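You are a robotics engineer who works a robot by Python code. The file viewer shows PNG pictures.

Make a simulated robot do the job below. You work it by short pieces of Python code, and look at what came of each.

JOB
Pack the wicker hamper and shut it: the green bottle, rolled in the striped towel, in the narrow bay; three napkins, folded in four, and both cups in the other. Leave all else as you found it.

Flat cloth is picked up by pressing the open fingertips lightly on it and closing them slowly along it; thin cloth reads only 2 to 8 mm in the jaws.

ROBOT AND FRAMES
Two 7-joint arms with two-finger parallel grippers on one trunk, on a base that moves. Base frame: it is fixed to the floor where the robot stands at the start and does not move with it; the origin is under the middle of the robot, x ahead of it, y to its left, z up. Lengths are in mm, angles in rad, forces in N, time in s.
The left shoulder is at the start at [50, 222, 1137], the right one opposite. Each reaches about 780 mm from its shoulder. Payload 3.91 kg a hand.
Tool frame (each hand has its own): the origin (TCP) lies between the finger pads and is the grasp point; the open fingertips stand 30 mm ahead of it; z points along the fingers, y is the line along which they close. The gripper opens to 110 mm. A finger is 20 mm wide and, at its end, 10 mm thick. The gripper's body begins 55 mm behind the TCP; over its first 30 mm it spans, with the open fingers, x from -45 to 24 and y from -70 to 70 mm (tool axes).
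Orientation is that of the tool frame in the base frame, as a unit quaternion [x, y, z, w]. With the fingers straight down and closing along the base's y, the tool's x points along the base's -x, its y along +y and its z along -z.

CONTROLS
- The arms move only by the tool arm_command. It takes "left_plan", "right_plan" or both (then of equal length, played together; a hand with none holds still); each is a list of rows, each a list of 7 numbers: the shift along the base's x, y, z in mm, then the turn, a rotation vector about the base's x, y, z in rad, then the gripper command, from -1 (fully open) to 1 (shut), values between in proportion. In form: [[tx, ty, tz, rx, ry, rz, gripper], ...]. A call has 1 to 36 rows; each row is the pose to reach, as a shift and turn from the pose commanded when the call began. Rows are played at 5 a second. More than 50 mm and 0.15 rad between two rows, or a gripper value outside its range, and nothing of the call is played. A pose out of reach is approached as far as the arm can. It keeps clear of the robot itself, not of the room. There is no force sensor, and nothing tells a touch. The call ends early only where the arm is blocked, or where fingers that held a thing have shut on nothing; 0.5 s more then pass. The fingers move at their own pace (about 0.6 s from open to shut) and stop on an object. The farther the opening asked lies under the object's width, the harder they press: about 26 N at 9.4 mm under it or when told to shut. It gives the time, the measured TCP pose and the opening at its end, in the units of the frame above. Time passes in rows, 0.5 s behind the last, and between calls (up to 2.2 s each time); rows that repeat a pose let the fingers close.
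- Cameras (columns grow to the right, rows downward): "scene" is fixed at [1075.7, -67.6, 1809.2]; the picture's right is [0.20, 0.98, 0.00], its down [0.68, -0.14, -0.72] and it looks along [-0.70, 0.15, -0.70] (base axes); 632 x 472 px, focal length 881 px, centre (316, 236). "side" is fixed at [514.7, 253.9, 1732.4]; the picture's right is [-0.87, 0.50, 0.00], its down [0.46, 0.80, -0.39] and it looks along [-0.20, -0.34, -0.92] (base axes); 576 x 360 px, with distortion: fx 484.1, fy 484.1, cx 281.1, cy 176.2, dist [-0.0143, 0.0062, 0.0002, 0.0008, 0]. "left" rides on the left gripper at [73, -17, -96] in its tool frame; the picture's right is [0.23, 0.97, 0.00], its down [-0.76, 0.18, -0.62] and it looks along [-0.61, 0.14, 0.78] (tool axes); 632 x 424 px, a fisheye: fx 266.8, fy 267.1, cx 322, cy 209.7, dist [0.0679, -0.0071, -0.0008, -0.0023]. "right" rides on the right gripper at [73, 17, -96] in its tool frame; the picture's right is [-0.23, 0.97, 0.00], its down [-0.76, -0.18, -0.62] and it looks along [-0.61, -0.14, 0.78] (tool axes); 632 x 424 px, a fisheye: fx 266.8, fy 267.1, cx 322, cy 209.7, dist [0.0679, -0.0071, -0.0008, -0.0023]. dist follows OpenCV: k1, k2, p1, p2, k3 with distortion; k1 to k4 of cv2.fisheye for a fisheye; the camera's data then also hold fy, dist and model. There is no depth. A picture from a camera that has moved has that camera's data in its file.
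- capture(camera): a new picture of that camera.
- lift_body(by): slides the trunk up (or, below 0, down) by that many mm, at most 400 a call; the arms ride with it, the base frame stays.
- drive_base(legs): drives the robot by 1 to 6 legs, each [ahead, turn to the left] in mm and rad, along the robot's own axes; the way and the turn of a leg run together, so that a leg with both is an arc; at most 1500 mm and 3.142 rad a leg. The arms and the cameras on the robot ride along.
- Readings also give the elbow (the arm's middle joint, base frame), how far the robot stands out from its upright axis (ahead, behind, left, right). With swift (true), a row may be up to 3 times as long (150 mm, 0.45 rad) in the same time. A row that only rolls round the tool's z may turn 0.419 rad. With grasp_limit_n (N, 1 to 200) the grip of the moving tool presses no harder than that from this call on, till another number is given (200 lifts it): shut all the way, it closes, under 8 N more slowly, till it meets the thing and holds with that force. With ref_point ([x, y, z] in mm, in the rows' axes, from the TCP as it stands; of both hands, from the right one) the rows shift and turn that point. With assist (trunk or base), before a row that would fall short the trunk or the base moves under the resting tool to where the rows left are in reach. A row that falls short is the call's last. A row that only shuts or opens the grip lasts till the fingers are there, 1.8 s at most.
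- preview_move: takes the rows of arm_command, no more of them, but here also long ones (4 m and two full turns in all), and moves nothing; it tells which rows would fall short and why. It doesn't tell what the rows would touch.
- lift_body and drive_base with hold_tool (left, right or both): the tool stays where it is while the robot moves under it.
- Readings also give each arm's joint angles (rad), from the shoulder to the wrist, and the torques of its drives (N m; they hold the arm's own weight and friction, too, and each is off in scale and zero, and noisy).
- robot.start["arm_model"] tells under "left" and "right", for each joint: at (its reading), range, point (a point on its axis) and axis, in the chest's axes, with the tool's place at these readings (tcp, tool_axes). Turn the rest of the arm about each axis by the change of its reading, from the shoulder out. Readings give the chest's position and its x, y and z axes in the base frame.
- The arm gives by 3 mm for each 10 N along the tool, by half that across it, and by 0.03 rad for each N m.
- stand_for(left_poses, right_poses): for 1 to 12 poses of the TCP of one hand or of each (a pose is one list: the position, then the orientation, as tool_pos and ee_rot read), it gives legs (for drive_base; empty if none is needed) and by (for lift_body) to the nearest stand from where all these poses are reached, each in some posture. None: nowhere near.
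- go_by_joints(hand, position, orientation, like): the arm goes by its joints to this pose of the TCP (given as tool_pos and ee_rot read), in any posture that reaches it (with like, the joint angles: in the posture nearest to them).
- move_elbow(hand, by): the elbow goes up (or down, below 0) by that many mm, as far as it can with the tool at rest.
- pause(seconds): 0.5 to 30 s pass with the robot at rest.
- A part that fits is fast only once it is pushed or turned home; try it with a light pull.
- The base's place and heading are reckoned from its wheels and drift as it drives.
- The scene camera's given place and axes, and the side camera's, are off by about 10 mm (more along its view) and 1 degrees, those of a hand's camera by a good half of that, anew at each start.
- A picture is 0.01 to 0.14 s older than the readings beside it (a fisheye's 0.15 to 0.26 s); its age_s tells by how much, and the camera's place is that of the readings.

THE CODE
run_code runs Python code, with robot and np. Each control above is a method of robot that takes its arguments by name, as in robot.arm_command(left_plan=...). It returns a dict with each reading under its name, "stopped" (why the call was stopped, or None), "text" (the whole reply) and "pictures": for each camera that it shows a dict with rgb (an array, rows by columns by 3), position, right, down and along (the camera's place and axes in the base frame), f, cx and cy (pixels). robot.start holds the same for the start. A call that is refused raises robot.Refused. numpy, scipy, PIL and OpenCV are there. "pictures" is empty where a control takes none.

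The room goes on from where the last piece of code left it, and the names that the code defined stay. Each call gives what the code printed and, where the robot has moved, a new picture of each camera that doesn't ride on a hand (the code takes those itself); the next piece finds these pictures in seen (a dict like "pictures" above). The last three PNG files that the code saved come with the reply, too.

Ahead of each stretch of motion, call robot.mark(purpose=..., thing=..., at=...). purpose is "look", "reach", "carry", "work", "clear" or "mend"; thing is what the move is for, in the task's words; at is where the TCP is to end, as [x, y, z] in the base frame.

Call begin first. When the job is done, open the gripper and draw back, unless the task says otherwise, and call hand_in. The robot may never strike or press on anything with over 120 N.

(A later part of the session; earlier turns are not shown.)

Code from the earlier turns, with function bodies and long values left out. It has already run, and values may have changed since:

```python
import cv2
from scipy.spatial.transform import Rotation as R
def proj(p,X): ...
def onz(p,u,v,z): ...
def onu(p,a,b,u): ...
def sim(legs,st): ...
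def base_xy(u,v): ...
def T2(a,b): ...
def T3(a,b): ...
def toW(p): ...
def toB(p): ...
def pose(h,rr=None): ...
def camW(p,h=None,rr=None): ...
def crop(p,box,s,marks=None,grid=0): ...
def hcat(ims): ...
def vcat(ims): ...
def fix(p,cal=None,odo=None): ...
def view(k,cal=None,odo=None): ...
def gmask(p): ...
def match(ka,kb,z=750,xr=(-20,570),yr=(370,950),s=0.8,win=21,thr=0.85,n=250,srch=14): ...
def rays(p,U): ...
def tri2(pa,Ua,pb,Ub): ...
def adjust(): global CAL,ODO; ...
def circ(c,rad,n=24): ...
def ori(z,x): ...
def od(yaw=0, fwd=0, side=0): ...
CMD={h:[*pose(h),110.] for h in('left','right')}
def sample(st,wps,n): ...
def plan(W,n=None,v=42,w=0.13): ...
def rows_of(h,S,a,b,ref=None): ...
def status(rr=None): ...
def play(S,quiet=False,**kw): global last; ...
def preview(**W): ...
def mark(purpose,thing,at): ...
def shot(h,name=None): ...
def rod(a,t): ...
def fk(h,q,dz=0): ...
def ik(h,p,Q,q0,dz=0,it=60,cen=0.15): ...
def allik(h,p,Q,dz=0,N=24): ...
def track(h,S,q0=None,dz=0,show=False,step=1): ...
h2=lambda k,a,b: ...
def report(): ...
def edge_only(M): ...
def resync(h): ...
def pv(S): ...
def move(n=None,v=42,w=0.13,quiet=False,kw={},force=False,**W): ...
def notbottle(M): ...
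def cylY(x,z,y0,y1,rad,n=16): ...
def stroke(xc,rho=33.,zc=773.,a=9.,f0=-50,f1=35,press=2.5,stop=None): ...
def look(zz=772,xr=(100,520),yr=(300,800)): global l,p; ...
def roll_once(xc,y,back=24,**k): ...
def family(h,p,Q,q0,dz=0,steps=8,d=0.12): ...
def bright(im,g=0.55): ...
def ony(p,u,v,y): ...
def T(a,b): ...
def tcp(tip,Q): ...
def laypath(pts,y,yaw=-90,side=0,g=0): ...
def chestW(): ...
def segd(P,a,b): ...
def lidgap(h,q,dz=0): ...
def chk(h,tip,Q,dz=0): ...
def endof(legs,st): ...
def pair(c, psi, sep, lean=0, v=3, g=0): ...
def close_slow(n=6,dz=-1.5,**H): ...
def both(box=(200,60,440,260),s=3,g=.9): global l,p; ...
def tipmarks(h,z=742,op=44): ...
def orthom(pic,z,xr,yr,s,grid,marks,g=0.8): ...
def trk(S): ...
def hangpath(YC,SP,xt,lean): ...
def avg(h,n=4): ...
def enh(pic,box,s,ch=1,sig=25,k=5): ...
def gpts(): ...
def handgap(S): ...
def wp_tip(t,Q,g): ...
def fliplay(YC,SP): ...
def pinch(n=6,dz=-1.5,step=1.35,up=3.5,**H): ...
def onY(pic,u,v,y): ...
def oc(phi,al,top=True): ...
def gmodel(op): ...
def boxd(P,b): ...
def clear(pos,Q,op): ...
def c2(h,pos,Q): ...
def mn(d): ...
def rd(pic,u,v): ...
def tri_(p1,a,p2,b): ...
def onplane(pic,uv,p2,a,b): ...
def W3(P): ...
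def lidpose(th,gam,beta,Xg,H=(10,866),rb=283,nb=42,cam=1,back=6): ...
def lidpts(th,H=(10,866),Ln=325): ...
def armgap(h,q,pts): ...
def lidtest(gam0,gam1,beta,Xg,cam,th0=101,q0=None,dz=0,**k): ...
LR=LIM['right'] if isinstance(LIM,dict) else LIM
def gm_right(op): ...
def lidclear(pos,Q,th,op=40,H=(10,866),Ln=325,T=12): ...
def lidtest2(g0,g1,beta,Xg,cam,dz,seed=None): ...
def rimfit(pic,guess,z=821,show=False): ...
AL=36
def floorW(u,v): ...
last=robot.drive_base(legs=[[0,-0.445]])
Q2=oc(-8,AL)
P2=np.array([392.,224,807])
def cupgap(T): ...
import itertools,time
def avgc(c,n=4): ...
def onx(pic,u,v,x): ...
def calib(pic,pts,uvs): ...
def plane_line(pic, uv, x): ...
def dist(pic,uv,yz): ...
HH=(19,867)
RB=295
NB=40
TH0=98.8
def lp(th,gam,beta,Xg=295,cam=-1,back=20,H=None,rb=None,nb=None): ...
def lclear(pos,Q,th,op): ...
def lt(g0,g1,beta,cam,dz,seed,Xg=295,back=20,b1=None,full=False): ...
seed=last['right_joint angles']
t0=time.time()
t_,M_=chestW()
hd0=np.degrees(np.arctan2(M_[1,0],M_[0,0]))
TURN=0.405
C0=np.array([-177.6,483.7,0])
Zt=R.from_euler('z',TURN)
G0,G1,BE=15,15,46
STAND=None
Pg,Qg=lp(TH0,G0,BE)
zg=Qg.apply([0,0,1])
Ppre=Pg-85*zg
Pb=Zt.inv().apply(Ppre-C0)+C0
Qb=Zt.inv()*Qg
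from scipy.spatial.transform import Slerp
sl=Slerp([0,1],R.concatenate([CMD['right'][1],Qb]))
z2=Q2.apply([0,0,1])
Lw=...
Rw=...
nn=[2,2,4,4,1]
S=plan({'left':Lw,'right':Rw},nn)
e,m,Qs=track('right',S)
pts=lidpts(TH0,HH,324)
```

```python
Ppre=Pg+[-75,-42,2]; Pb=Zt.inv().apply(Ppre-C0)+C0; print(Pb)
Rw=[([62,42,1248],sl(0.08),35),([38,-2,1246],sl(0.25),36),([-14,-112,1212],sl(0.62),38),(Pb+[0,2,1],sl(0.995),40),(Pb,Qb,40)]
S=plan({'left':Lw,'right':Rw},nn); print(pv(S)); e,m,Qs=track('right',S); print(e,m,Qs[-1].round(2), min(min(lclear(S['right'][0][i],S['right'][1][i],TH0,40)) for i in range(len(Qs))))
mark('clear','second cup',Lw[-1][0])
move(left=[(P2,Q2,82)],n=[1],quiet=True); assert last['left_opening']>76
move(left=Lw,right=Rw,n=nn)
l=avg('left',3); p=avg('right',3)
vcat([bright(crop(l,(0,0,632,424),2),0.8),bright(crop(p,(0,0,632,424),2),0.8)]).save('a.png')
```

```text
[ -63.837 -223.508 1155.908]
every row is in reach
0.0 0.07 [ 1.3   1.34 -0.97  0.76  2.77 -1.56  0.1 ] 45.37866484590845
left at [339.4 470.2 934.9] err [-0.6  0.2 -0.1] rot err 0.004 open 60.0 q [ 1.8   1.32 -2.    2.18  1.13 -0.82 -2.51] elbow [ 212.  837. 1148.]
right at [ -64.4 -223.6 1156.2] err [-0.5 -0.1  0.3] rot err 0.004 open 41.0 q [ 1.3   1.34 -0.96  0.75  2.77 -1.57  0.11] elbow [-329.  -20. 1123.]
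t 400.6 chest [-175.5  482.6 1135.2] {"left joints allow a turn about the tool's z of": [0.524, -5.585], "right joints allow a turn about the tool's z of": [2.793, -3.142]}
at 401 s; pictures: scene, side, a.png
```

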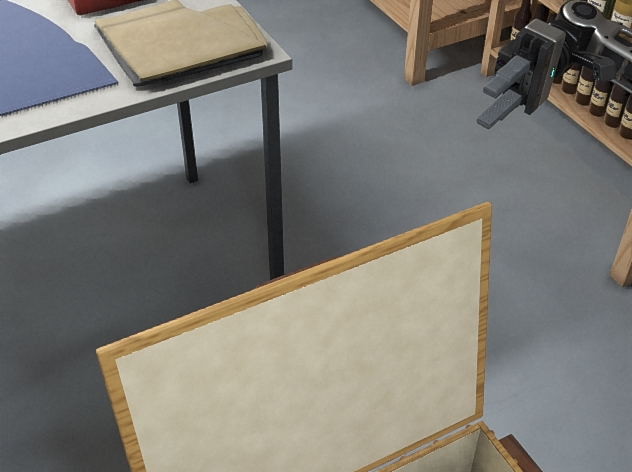

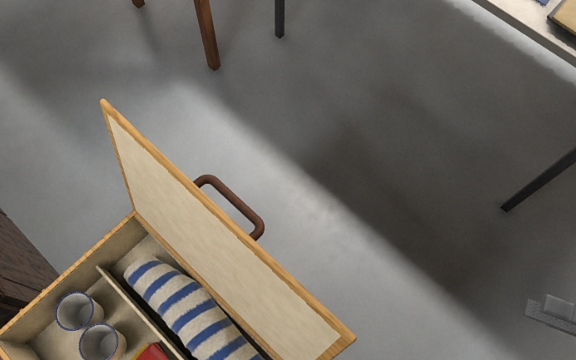

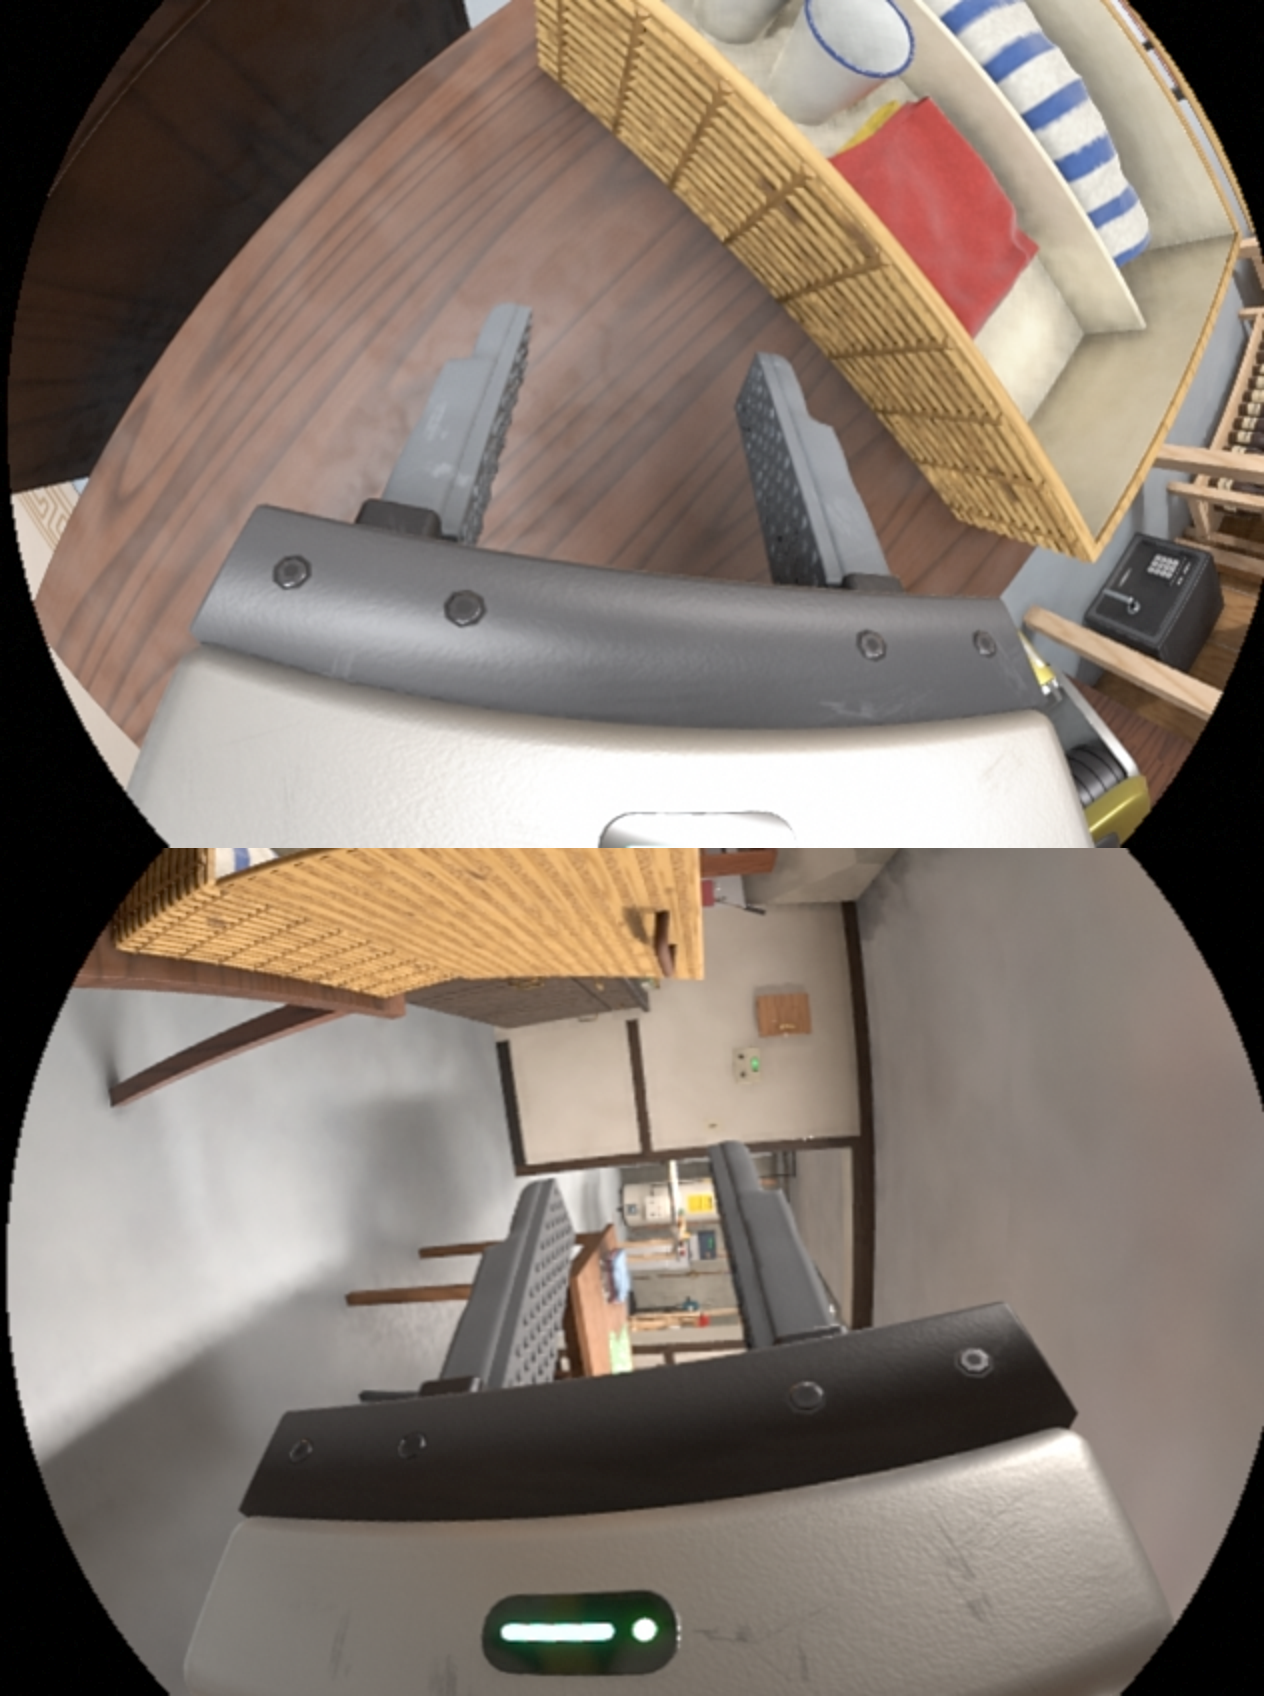

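```python
pA=p
bright(crop(p,(290,0,380,90),10,grid=10),0.9).save('a.png')
print(p['position'])
for P in [(260,-66,1152),(355,-66,1152),(260,-36,1157),(86,-40,1184),(521,-40,1184)]: print(P,np.round(proj(p,P),1))
q=np.array(last['right_joint angles']); J=fk('right',q)[2]
for a in (0.3,0.36,0.405,0.43):
    Z=R.from_euler('z',a); J2=Z.apply(J-C0)+C0; T=Z.apply(CMD['right'][0]-C0)+C0
    print(a,T.round(),round(min(segd(pts,J2[1],J2[3])-60,segd(pts,J2[3],J2[5])-55)),np.round(lclear(T,Z*CMD['right'][1],TH0,40)),J2[3].round(),J2[5].round())
```

```text
[-182.637 -188.798 1174.547]
(260, -66, 1152) [331.   50.8]
(355, -66, 1152) [334.9  63.5]
(260, -36, 1157) [332.1  32.9]
(86, -40, 1184) [346.2 -19.9]
(521, -40, 1184) [350.7  66.4]
0.3 [ 140. -158. 1156.] 159 [ 88. 108.] [-174.  -42. 1123.] [ -10. -275. 1171.]
0.36 [ 178. -138. 1156.] 125 [67. 79.] [-143.  -41. 1123.] [  35. -263. 1171.]
0.405 [ 206. -121. 1156.] 99 [50. 63.] [-119.  -39. 1123.] [  69. -253. 1171.]
0.43 [ 221. -112. 1156.] 85 [40. 57.] [-106.  -37. 1123.] [  87. -247. 1171.]
at 401 s; pictures: a.png
```

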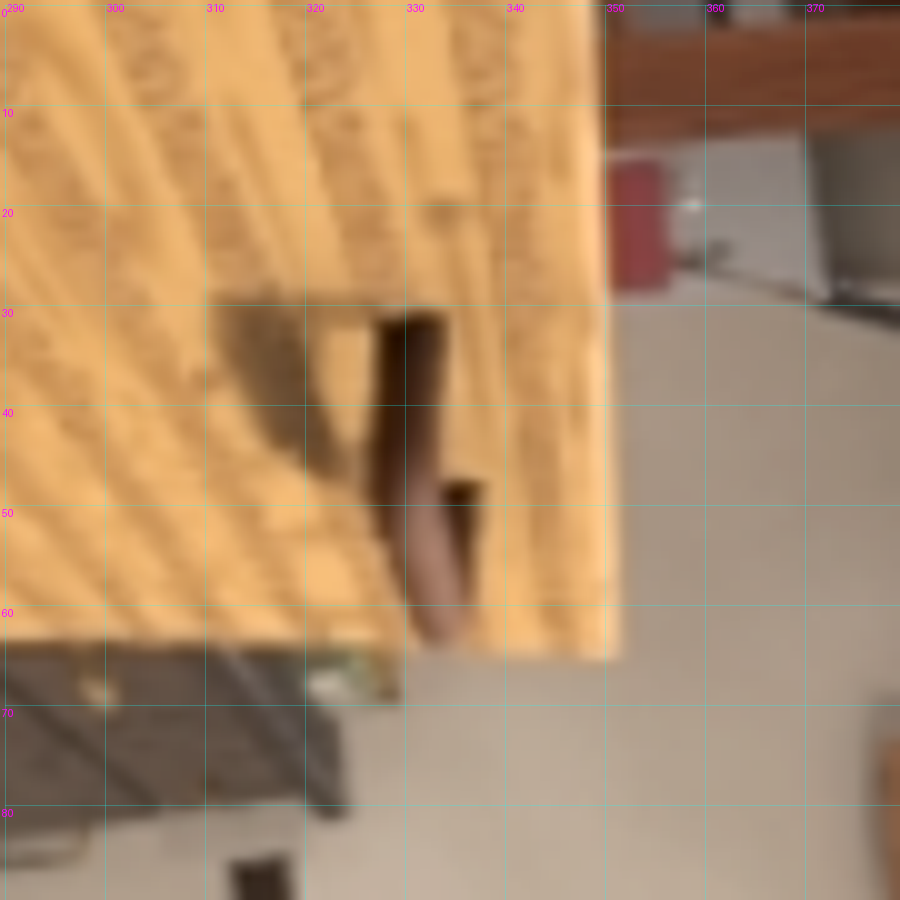

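```python
mark('reach','lid handle',Pg)
last=robot.drive_base(legs=[[0,TURN]]); print(last['stopped'])
resync('left'); resync('right'); status()
l=avg('left',3); p=avg('right',4); pB=p
vcat([bright(crop(l,(0,0,632,424),2),0.8),bright(crop(p,(0,0,632,424),2),0.8)]).save('a.png')
print(p['position'])
for P in [(260,-66,1150),(355,-66,1150),(260,-36,1155),(521,-40,1184)]: print(P,np.round(proj(p,P),1))
```

```text
None
left at [303.6 672.9 935.3] err [0. 0. 0.] rot err 0.0 open 60.0 q [ 1.8   1.32 -2.    2.18  1.14 -0.82 -2.51] elbow [  42.  960. 1148.]
right at [ 203.5 -124.1 1155.7] err [0. 0. 0.] rot err 0.0 open 41.0 q [ 1.3   1.34 -0.96  0.75  2.76 -1.57  0.1 ] elbow [-120.  -40. 1123.]
t 402.3 chest [-175.5  482.3 1135.2] {}
[  81.126 -138.098 1173.95 ]
(260, -66, 1150) [319.7 132.9]
(355, -66, 1150) [333.4 165.5]
(260, -36, 1155) [324.4  95.3]
(521, -40, 1184) [362.8 173.5]
at 402 s; pictures: scene, side, a.png
```

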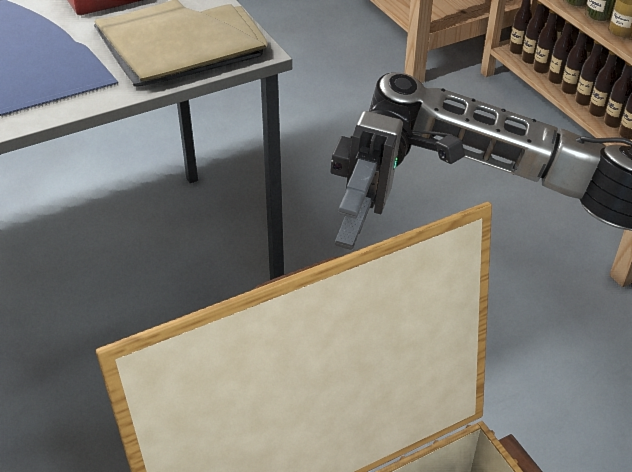

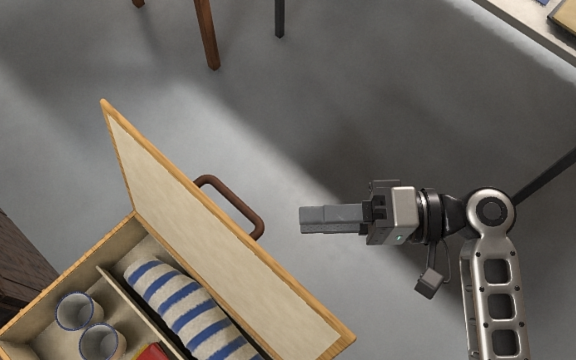

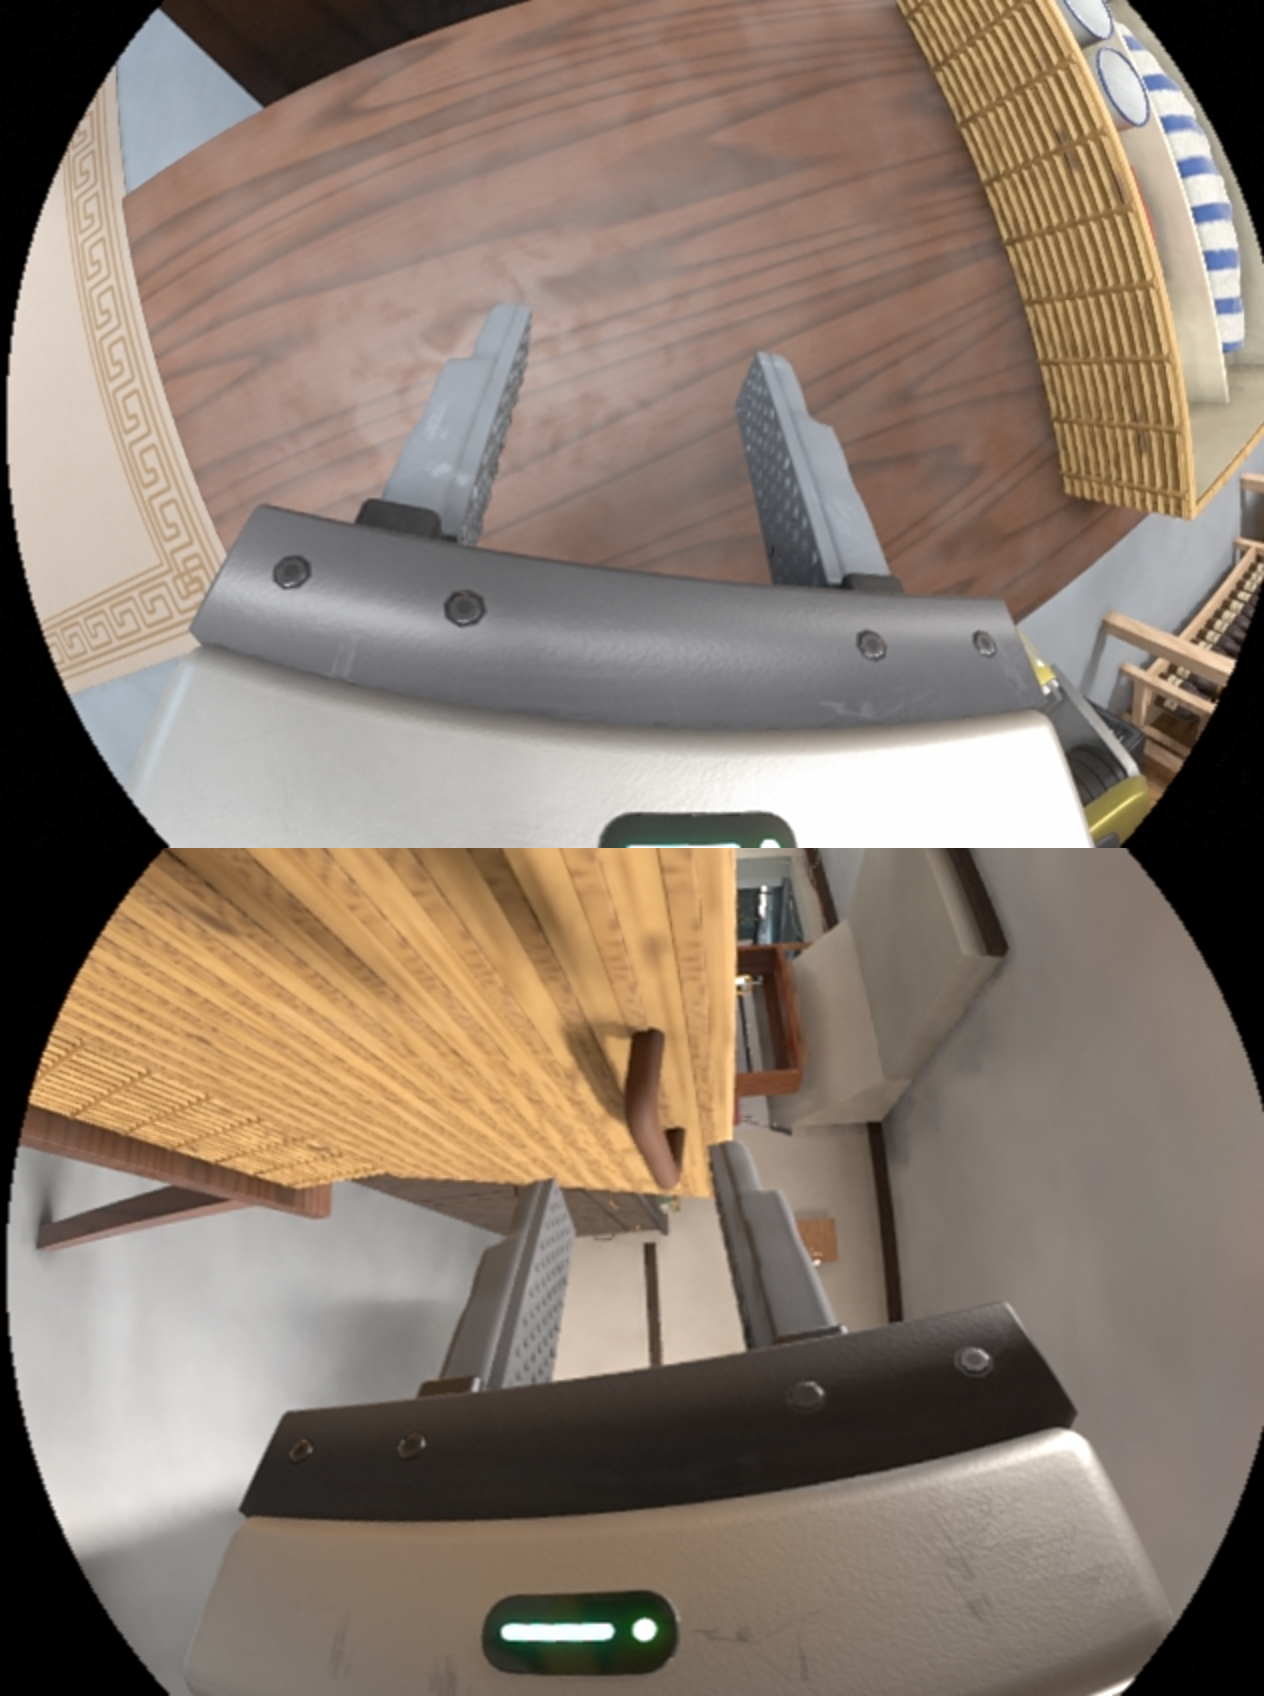

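```python
def hmodel(th,H,rb,nb,x0=255,x1=360,rc=14):
    t=np.radians(th); r=np.array([0,np.cos(t),np.sin(t)]); n=np.array([0,-np.sin(t),np.cos(t)]); B=np.array([0,H[0],H[1]])+rb*r
    P=[(x0,k) for k in np.linspace(10,nb-rc,4)]+[(x0+rc-rc*np.cos(a),nb-rc+rc*np.sin(a)) for a in (0.5,1.05)]+[(x,nb) for x in np.linspace(x0+rc,x1-rc,6)]+[(x1-rc+rc*np.cos(a),nb-rc+rc*np.sin(a)) for a in (1.05,0.5)]+[(x1,k) for k in np.linspace(nb-rc,10,4)]
    return np.array([B+[x,0,0]+k*n for x,k in P])
M=hmodel(TH0,HH,294,40)
a=crop(p,(290,75,380,185),8,marks=[proj(p,P) for P in M],grid=10)
b=crop(pA,(305,10,365,80),12,marks=[proj(pA,P) for P in M],grid=10)
hcat([a,b]).save('a.png')
print('near foot',tri_(p,(324.5,91.5),pA,(330.5,31)),'far foot',tri_(p,(337.5,141),pA,(335,48)))
print(onx(p,324.5,91.5,255),onx(p,337.5,141,360))
# front wall from the left camera
print([np.round(onz(l,u/2-.25,v/2-.25,865)[:2],1) for u,v in [(1196,512),(1168,290),(1108,110)]],[np.round(onz(l,u/2-.25,v/2-.25,741)[:2],1) for u,v in [(1063,492),(1030,320),(950,100)]])
```

```text
near foot (array([ 262.,  -32., 1155.]), np.float64(0.3)) far foot (array([ 406.,  -20., 1153.]), np.float64(1.0))
[ 255.   -35.7 1155.8] [ 360.   -37.3 1155.8]
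[array([ 99. , 335.7]), array([250.6, 331.6]), array([366. , 332.6])] [array([ 96.2, 341.5]), array([243.8, 335.8]), array([427.6, 333.9])]
at 402 s; pictures: a.png
```

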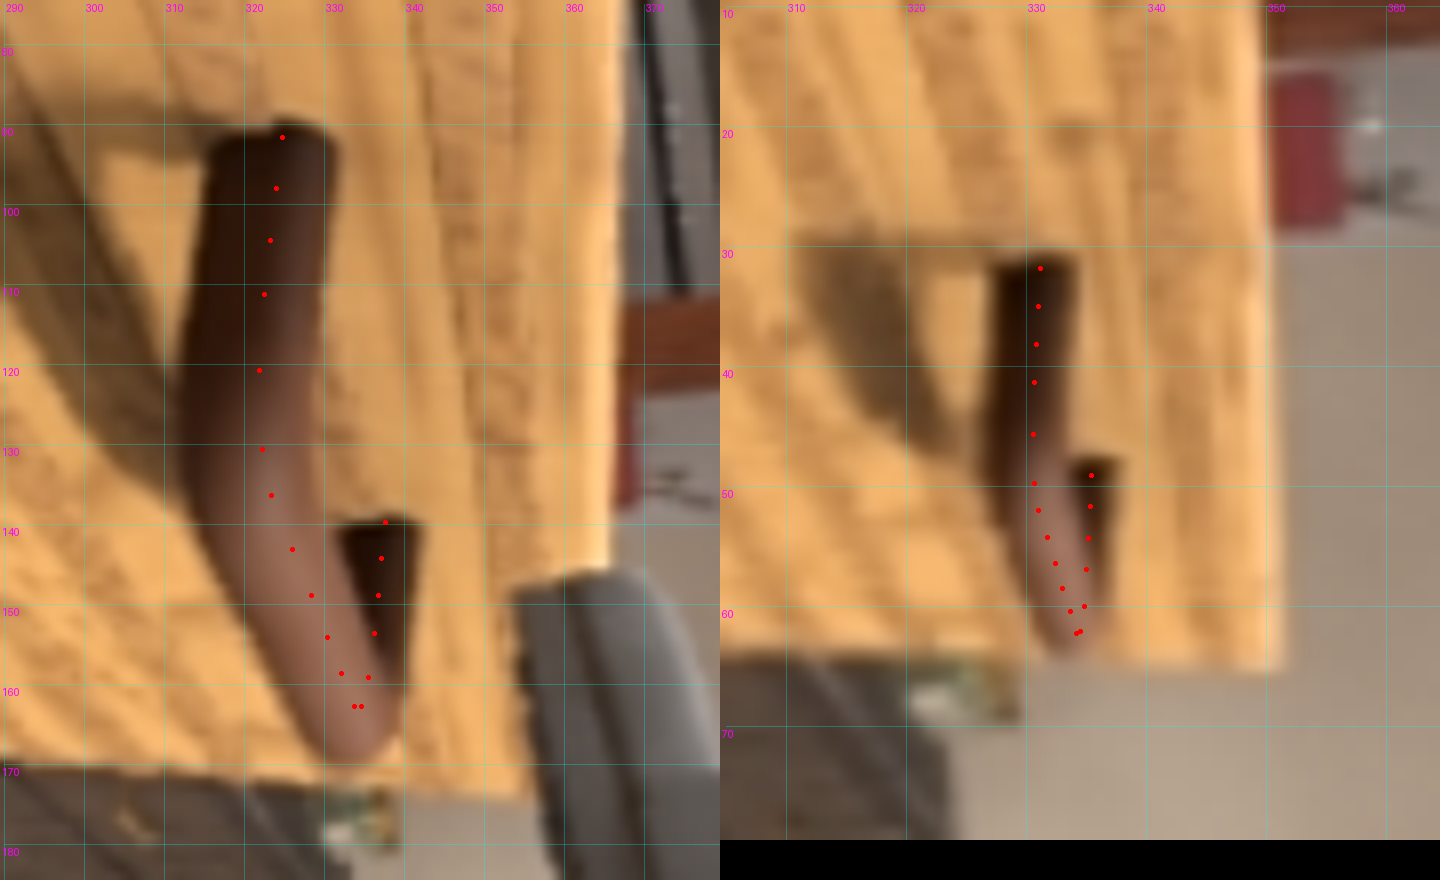

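```python
RB=293; NB=41
def LP(th): return lp(th,G0,BE,Xg=297,back=17)
Pg,Qg=LP(TH0); zg=Qg.apply([0,0,1]); print(Pg)
Rw=[(Pg+[-22,-16,1],Qg,38),(Pg+[-3,-3,0],Qg,34),(Pg,Qg,32)]; nn=[2,2,1]
ths=[TH0*(0.5+0.5*np.cos(np.pi*k/22)) for k in range(1,23)]
S=plan({'right':Rw+[(*LP(t),0) for t in ths]},nn+[1]*22); print(pv(S)); e,m,Qs=track('right',S); print(e,m,len(Qs))
for i,q in enumerate(Qs):
    th=TH0 if i<5 else ths[min(i-5,21)]; J=fk('right',q)[2]; pt=lidpts(th,HH,324)
    print(round(th),S['right'][0][i].round(),np.round(lclear(S['right'][0][i],S['right'][1][i],th,34 if i<5 else 12)),round(min(segd(pt,J[1],J[3])-60,segd(pt,J[3],J[5])-55)),q.round(2),J[3].round())
```

```text
[ 284.771  -78.082 1151.554]
every row is in reach
0.0 0.15 27
99 [ 233. -109. 1154.] [39. 51.] 79 [ 1.29  1.27 -0.91  0.75  2.71 -1.52  0.13] [-102.  -37. 1118.]
99 [ 263.  -94. 1153.] [24. 36.] 56 [ 1.29  1.2  -0.87  0.74  2.65 -1.47  0.14] [ -82.  -32. 1114.]
99 [ 275.  -86. 1152.] [16. 28.] 46 [ 1.28  1.17 -0.83  0.75  2.61 -1.45  0.16] [ -74.  -29. 1110.]
99 [ 282.  -81. 1152.] [11. 23.] 40 [ 1.26  1.15 -0.79  0.76  2.57 -1.44  0.17] [ -69.  -28. 1107.]
99 [ 285.  -78. 1152.] [ 8. 20.] 37 [ 1.24  1.14 -0.75  0.76  2.55 -1.43  0.18] [ -67.  -27. 1105.]
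98 [ 285.  -76. 1152.] [11. 20.] 39 [ 1.22  1.14 -0.71  0.79  2.52 -1.42  0.19] [ -68.  -27. 1103.]
97 [ 285.  -68. 1155.] [11. 20.] 44 [ 1.19  1.15 -0.68  0.85  2.49 -1.4   0.21] [ -73.  -28. 1101.]
94 [ 285.  -56. 1158.] [11. 20.] 52 [ 1.16  1.17 -0.65  0.94  2.47 -1.35  0.23] [ -81.  -30. 1099.]
91 [ 285.  -38. 1162.] [11. 20.] 61 [ 1.13  1.2  -0.64  1.06  2.43 -1.29  0.26] [ -89.  -33. 1099.]
87 [ 285.  -16. 1166.] [11. 20.] 71 [ 1.11  1.23 -0.63  1.19  2.38 -1.23  0.3 ] [ -98.  -35. 1101.]
82 [ 285.   10. 1168.] [11. 20.] 82 [ 1.11  1.26 -0.63  1.32  2.31 -1.16  0.34] [-105.  -36. 1103.]
76 [ 285.   39. 1167.] [11. 20.] 91 [ 1.12  1.28 -0.65  1.46  2.21 -1.1   0.41] [-110.  -38. 1107.]
70 [ 285.   71. 1163.] [11. 20.] 100 [ 1.15  1.28 -0.69  1.6   2.08 -1.05  0.5 ] [-110.  -38. 1109.]
63 [ 285.  105. 1155.] [11. 20.] 107 [ 1.18  1.27 -0.73  1.73  1.92 -1.03  0.61] [-105.  -37. 1111.]
56 [ 285.  139. 1143.] [11. 20.] 113 [ 1.23  1.24 -0.79  1.85  1.73 -1.03  0.73] [ -94.  -35. 1111.]
49 [ 285.  172. 1126.] [11. 20.] 113 [ 1.26  1.18 -0.85  1.96  1.54 -1.06  0.86] [ -78.  -31. 1109.]
42 [ 285.  202. 1105.] [11. 20.] 113 [ 1.29  1.11 -0.92  2.04  1.35 -1.12  0.96] [ -58.  -24. 1106.]
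35 [ 285.  230. 1082.] [11. 20.] 113 [ 1.3   1.03 -1.    2.11  1.17 -1.2   1.05] [ -35.  -14. 1102.]
29 [ 285.  253. 1056.] [11. 20.] 113 [ 1.31  0.94 -1.08  2.15  1.01 -1.28  1.11] [ -13.   -1. 1095.]
23 [ 285.  272. 1030.] [11. 20.] 113 [ 1.3   0.86 -1.17  2.17  0.87 -1.36  1.15] [   7.   13. 1087.]
17 [ 285.  287. 1004.] [11. 20.] 113 [ 1.29  0.78 -1.25  2.17  0.74 -1.43  1.18] [  24.   27. 1079.]
12 [285. 298. 980.] [11. 20.] 113 [ 1.28  0.72 -1.33  2.15  0.64 -1.48  1.19] [  37.   41. 1071.]
8 [285. 305. 959.] [11. 20.] 113 [ 1.26  0.67 -1.4   2.13  0.56 -1.52  1.2 ] [  47.   52. 1064.]
4 [285. 310. 942.] [11. 20.] 113 [ 1.25  0.63 -1.46  2.11  0.5  -1.55  1.21] [  54.   62. 1058.]
2 [285. 313. 930.] [11. 20.] 113 [ 1.24  0.6  -1.5   2.09  0.46 -1.57  1.21] [  58.   68. 1054.]
1 [285. 315. 922.] [11. 20.] 113 [ 1.24  0.58 -1.52  2.07  0.43 -1.58  1.21] [  61.   72. 1052.]
0 [285. 315. 919.] [11. 20.] 113 [ 1.24  0.58 -1.53  2.07  0.42 -1.58  1.21] [  61.   74. 1051.]
at 402 s; pictures: scene, side
```

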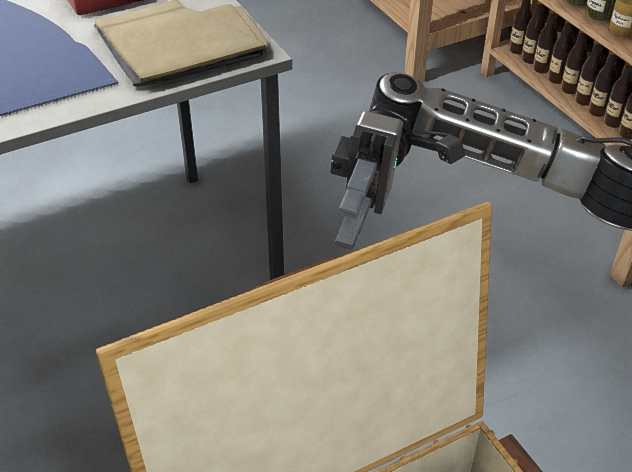

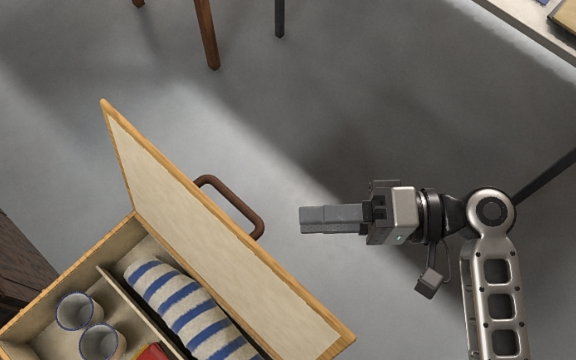

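```python
mark('reach','lid handle',Pg)
move(right=Rw,n=nn)
p=avg('right',3); M=hmodel(TH0,HH,RB,NB)
a=crop(p,(220,60,440,260),4,marks=[proj(p,P) for P in M])
hcat([bright(a,0.85),crop(avgc('side',3),(160,130,360,330),4)]).save('a.png'); print(last['right_joint torques'])
```

```text
left at [303.4 673.3 935.2] err [-0.2  0.4 -0.1] rot err 0.002 open 60.0 q [ 1.8   1.32 -2.    2.18  1.14 -0.82 -2.51] elbow [  42.  960. 1148.]
right at [ 284.8  -77.7 1152.1] err [-0.   0.4  0.5] rot err 0.005 open 31.2 q [ 1.22  1.12 -0.67  0.76  2.49 -1.45  0.2 ] elbow [ -63.  -25. 1101.]
t 404.2 chest [-175.5  482.5 1135.4] {"right joints allow a turn about the tool's z of": [2.793, -3.316]}
[14.74, 4.37, 2.92, 3.3, 0.68, 0.1, 0.13]
at 404 s; pictures: scene, side, a.png
```

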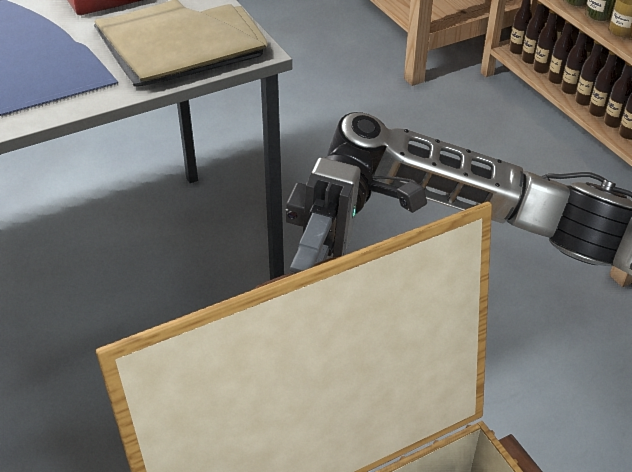

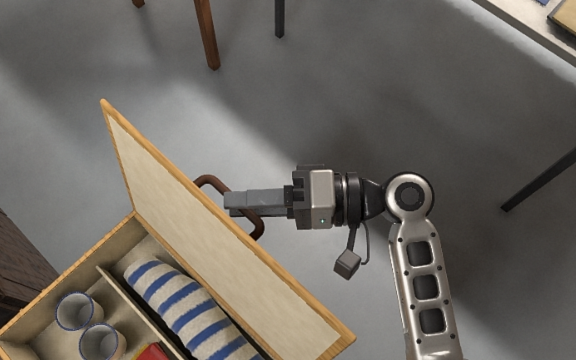

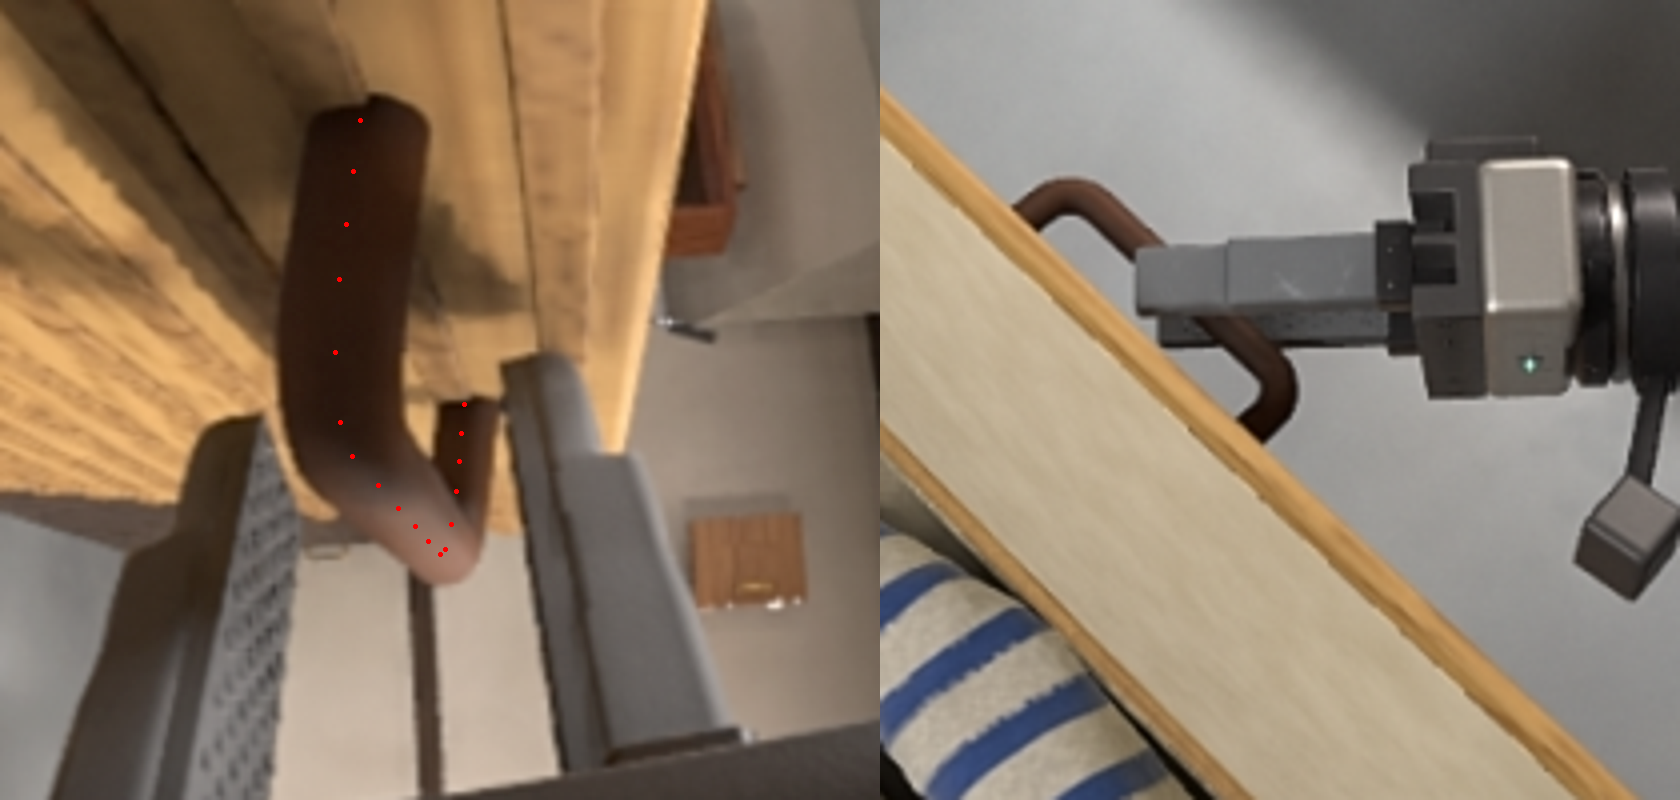

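```python
mark('work','lid',LP(0)[0])
move(right=[(Pg,Qg,0)],n=[1],kw={'grasp_limit_n':18}); print(last['right_joint torques'])
assert 7<last['right_opening']<16
l0=avg('left',3); sd0=avgc('side',3); p0=avg('right',2)
th1=[98,96,93,89,85,82]
move(right=[(*LP(t),0) for t in th1],n=[1]*len(th1)); print(last['right_joint torques'])
l=avg('left',3); sd1=avgc('side',3); p=avg('right',2)
vcat([hcat([bright(crop(p0,(220,60,440,260),3),0.85),bright(crop(p,(220,60,440,260),3),0.85)]),hcat([crop(l0,(420,0,632,280),3),crop(l,(420,0,632,280),3)])]).save('a.png')
def shift(a,b,box):
    x0,y0,x1,y1=box; g=lambda q:q['rgb'][y0:y1,x0:x1].astype(np.float32).mean(2)
    return np.round(cv2.phaseCorrelate(g(a),g(b),cv2.createHanningWindow((x1-x0,y1-y0),cv2.CV_32F))[0],2)
print(shift(l0,l,(480,100,590,270)),shift(sd0,sd1,(0,250,110,360)))
```

```text
left at [303.5 673.4 935.2] err [-0.2  0.5 -0.1] rot err 0.002 open 60.0 q [ 1.8   1.32 -2.    2.18  1.14 -0.82 -2.51] elbow [  42.  960. 1148.]
right at [ 284.4  -78.2 1153.2] err [-0.4 -0.1  1.6] rot err 0.004 open 11.8 q [ 1.22  1.12 -0.67  0.76  2.49 -1.45  0.2 ] elbow [ -63.  -25. 1102.]
t 405.2 chest [-175.5  482.6 1135.5] {"right joints allow a turn about the tool's z of": [2.793, -3.316]}
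[13.05, 3.83, 2.42, 3.35, 0.28, -0.2, 0.09]
left at [303.5 673.6 935.1] err [-0.1  0.7 -0.2] rot err 0.002 open 60.0 q [ 1.8   1.32 -2.    2.18  1.14 -0.82 -2.51] elbow [  42.  960. 1148.]
right at [ 284.6    8.8 1168.4] err [-0.2  0.4  0.9] rot err 0.008 open 11.8 q [ 1.13  1.28 -0.68  1.33  2.33 -1.14  0.34] elbow [-109.  -38. 1108.]
t 406.8 chest [-175.5  482.8 1135.5] {"right joints allow a turn about the tool's z of": [2.793, -3.491]}
[11.18, 3.33, 3.13, 1.79, 0.09, -0.14, 0.04]
[ 0.02 -0.03] [ 0.1  -0.01]
at 407 s; pictures: scene, side, a.png
```

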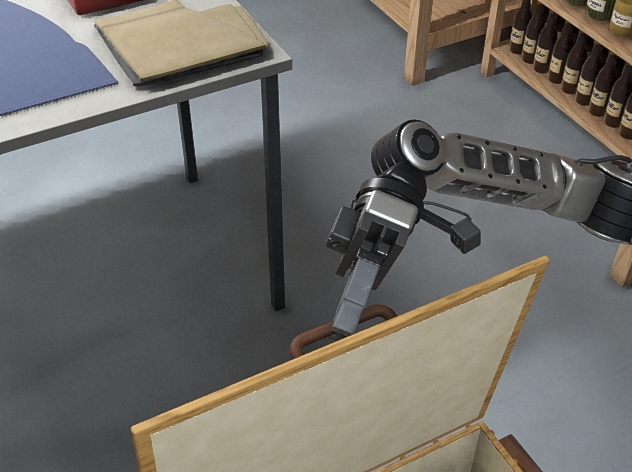

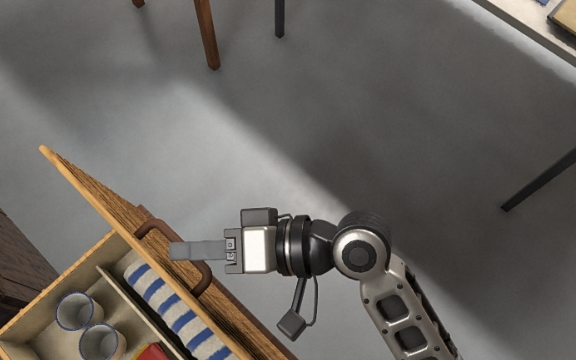

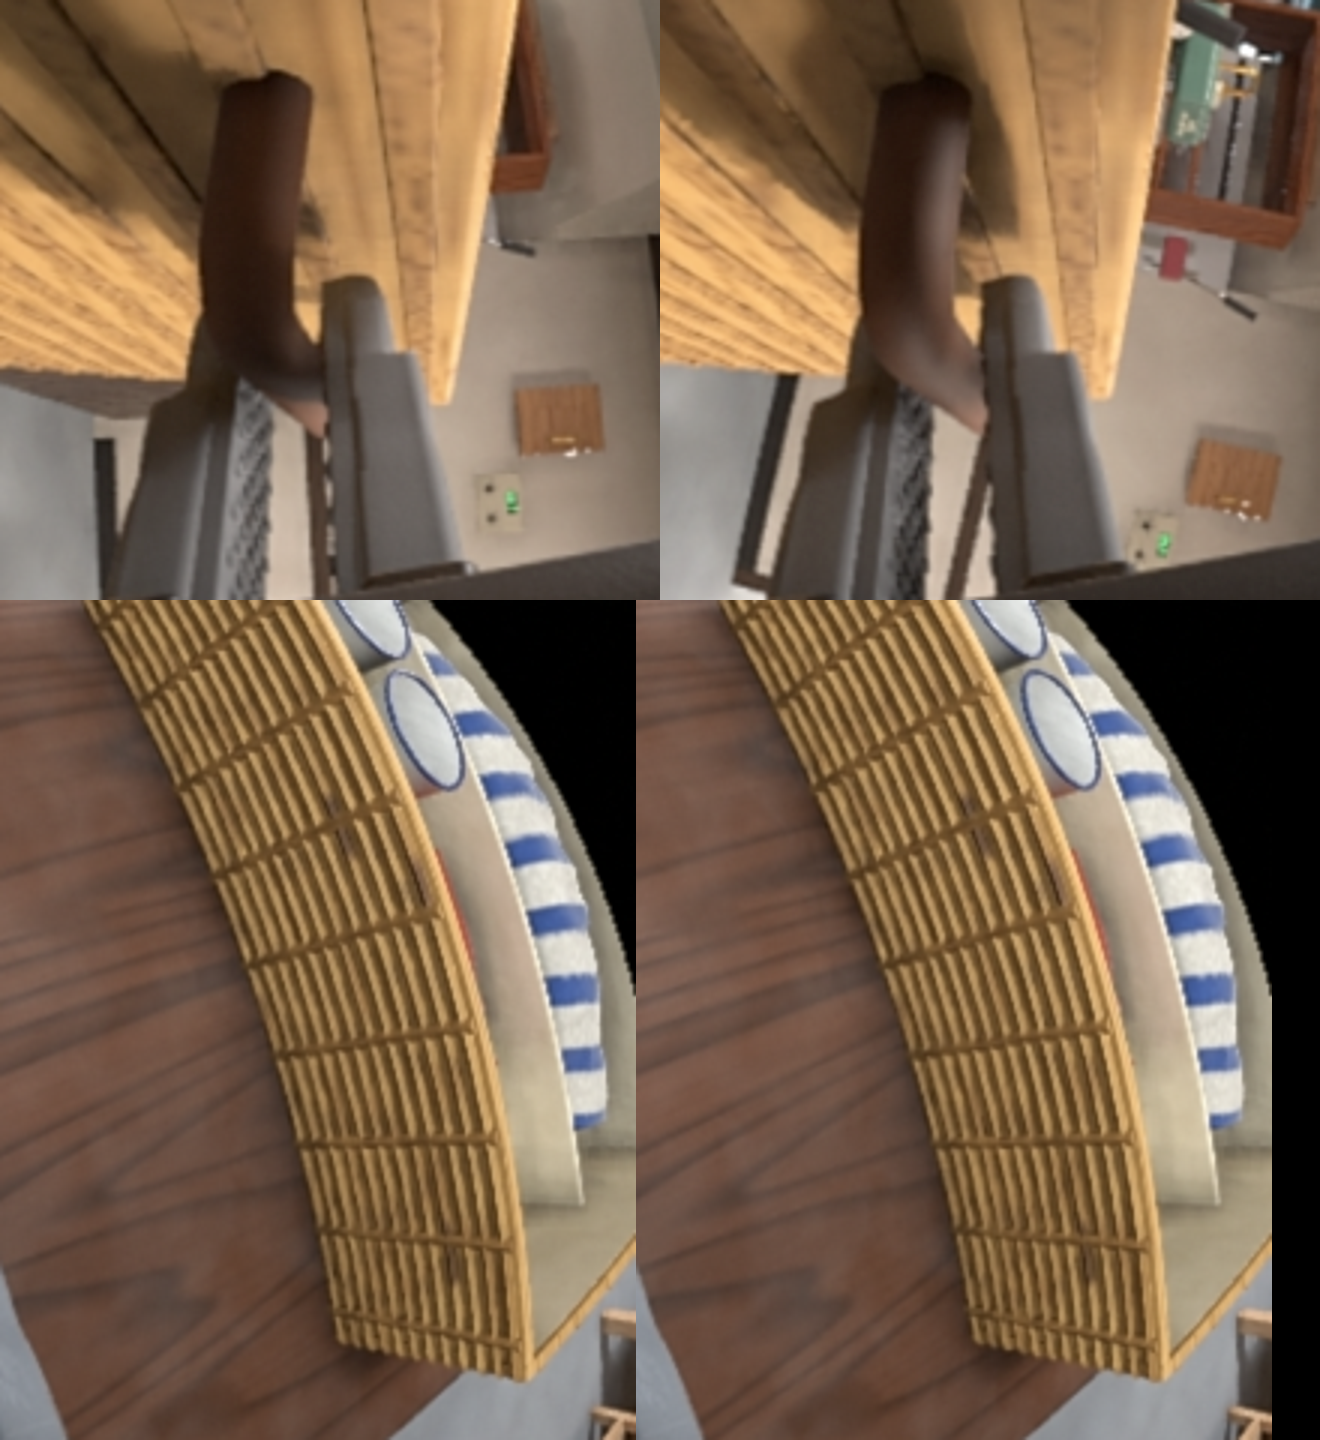

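```python
th2=[80,76,71,65,58.5,52,45.5,39,32.5,26.5,21,16,11.5,7.8,4.8,2.6,1.1,0.3,0]
move(right=[(*LP(t),0) for t in th2],n=[1]*len(th2)); print(last['right_joint torques'])
l=avg('left',3); sd2=avgc('side',3); p=avg('right',2)
vcat([hcat([bright(crop(p0,(220,60,440,260),3),0.85),bright(crop(p,(220,60,440,260),3),0.85)]),hcat([crop(l0,(420,0,632,280),3),crop(l,(420,0,632,280),3)])]).save('a.png')
print(shift(l0,l,(480,100,570,250)))
bright(crop(p,(0,0,632,424),2),0.9).save('b.png')
```

```text
left at [303.8 672.9 935.2] err [ 0.2 -0.1 -0.1] rot err 0.0 open 60.0 q [ 1.8   1.32 -2.    2.18  1.14 -0.82 -2.51] elbow [  42.  960. 1148.]
right at [285.3 311.6 918.7] err [ 0.5 -3.5 -0.7] rot err 0.007 open 11.8 q [ 1.25  0.58 -1.54  2.07  0.42 -1.58  1.22] elbow [  61.   72. 1053.]
t 410.8 chest [-175.1  481.9 1135.1] {"right joints allow a turn about the tool's z of": [2.967, -5.061]}
[15.38, -3.32, 4.4, 5.71, -0.64, 0.75, 0.01]
[0.07 0.21]
at 411 s; pictures: scene, side, a.png, b.png
```

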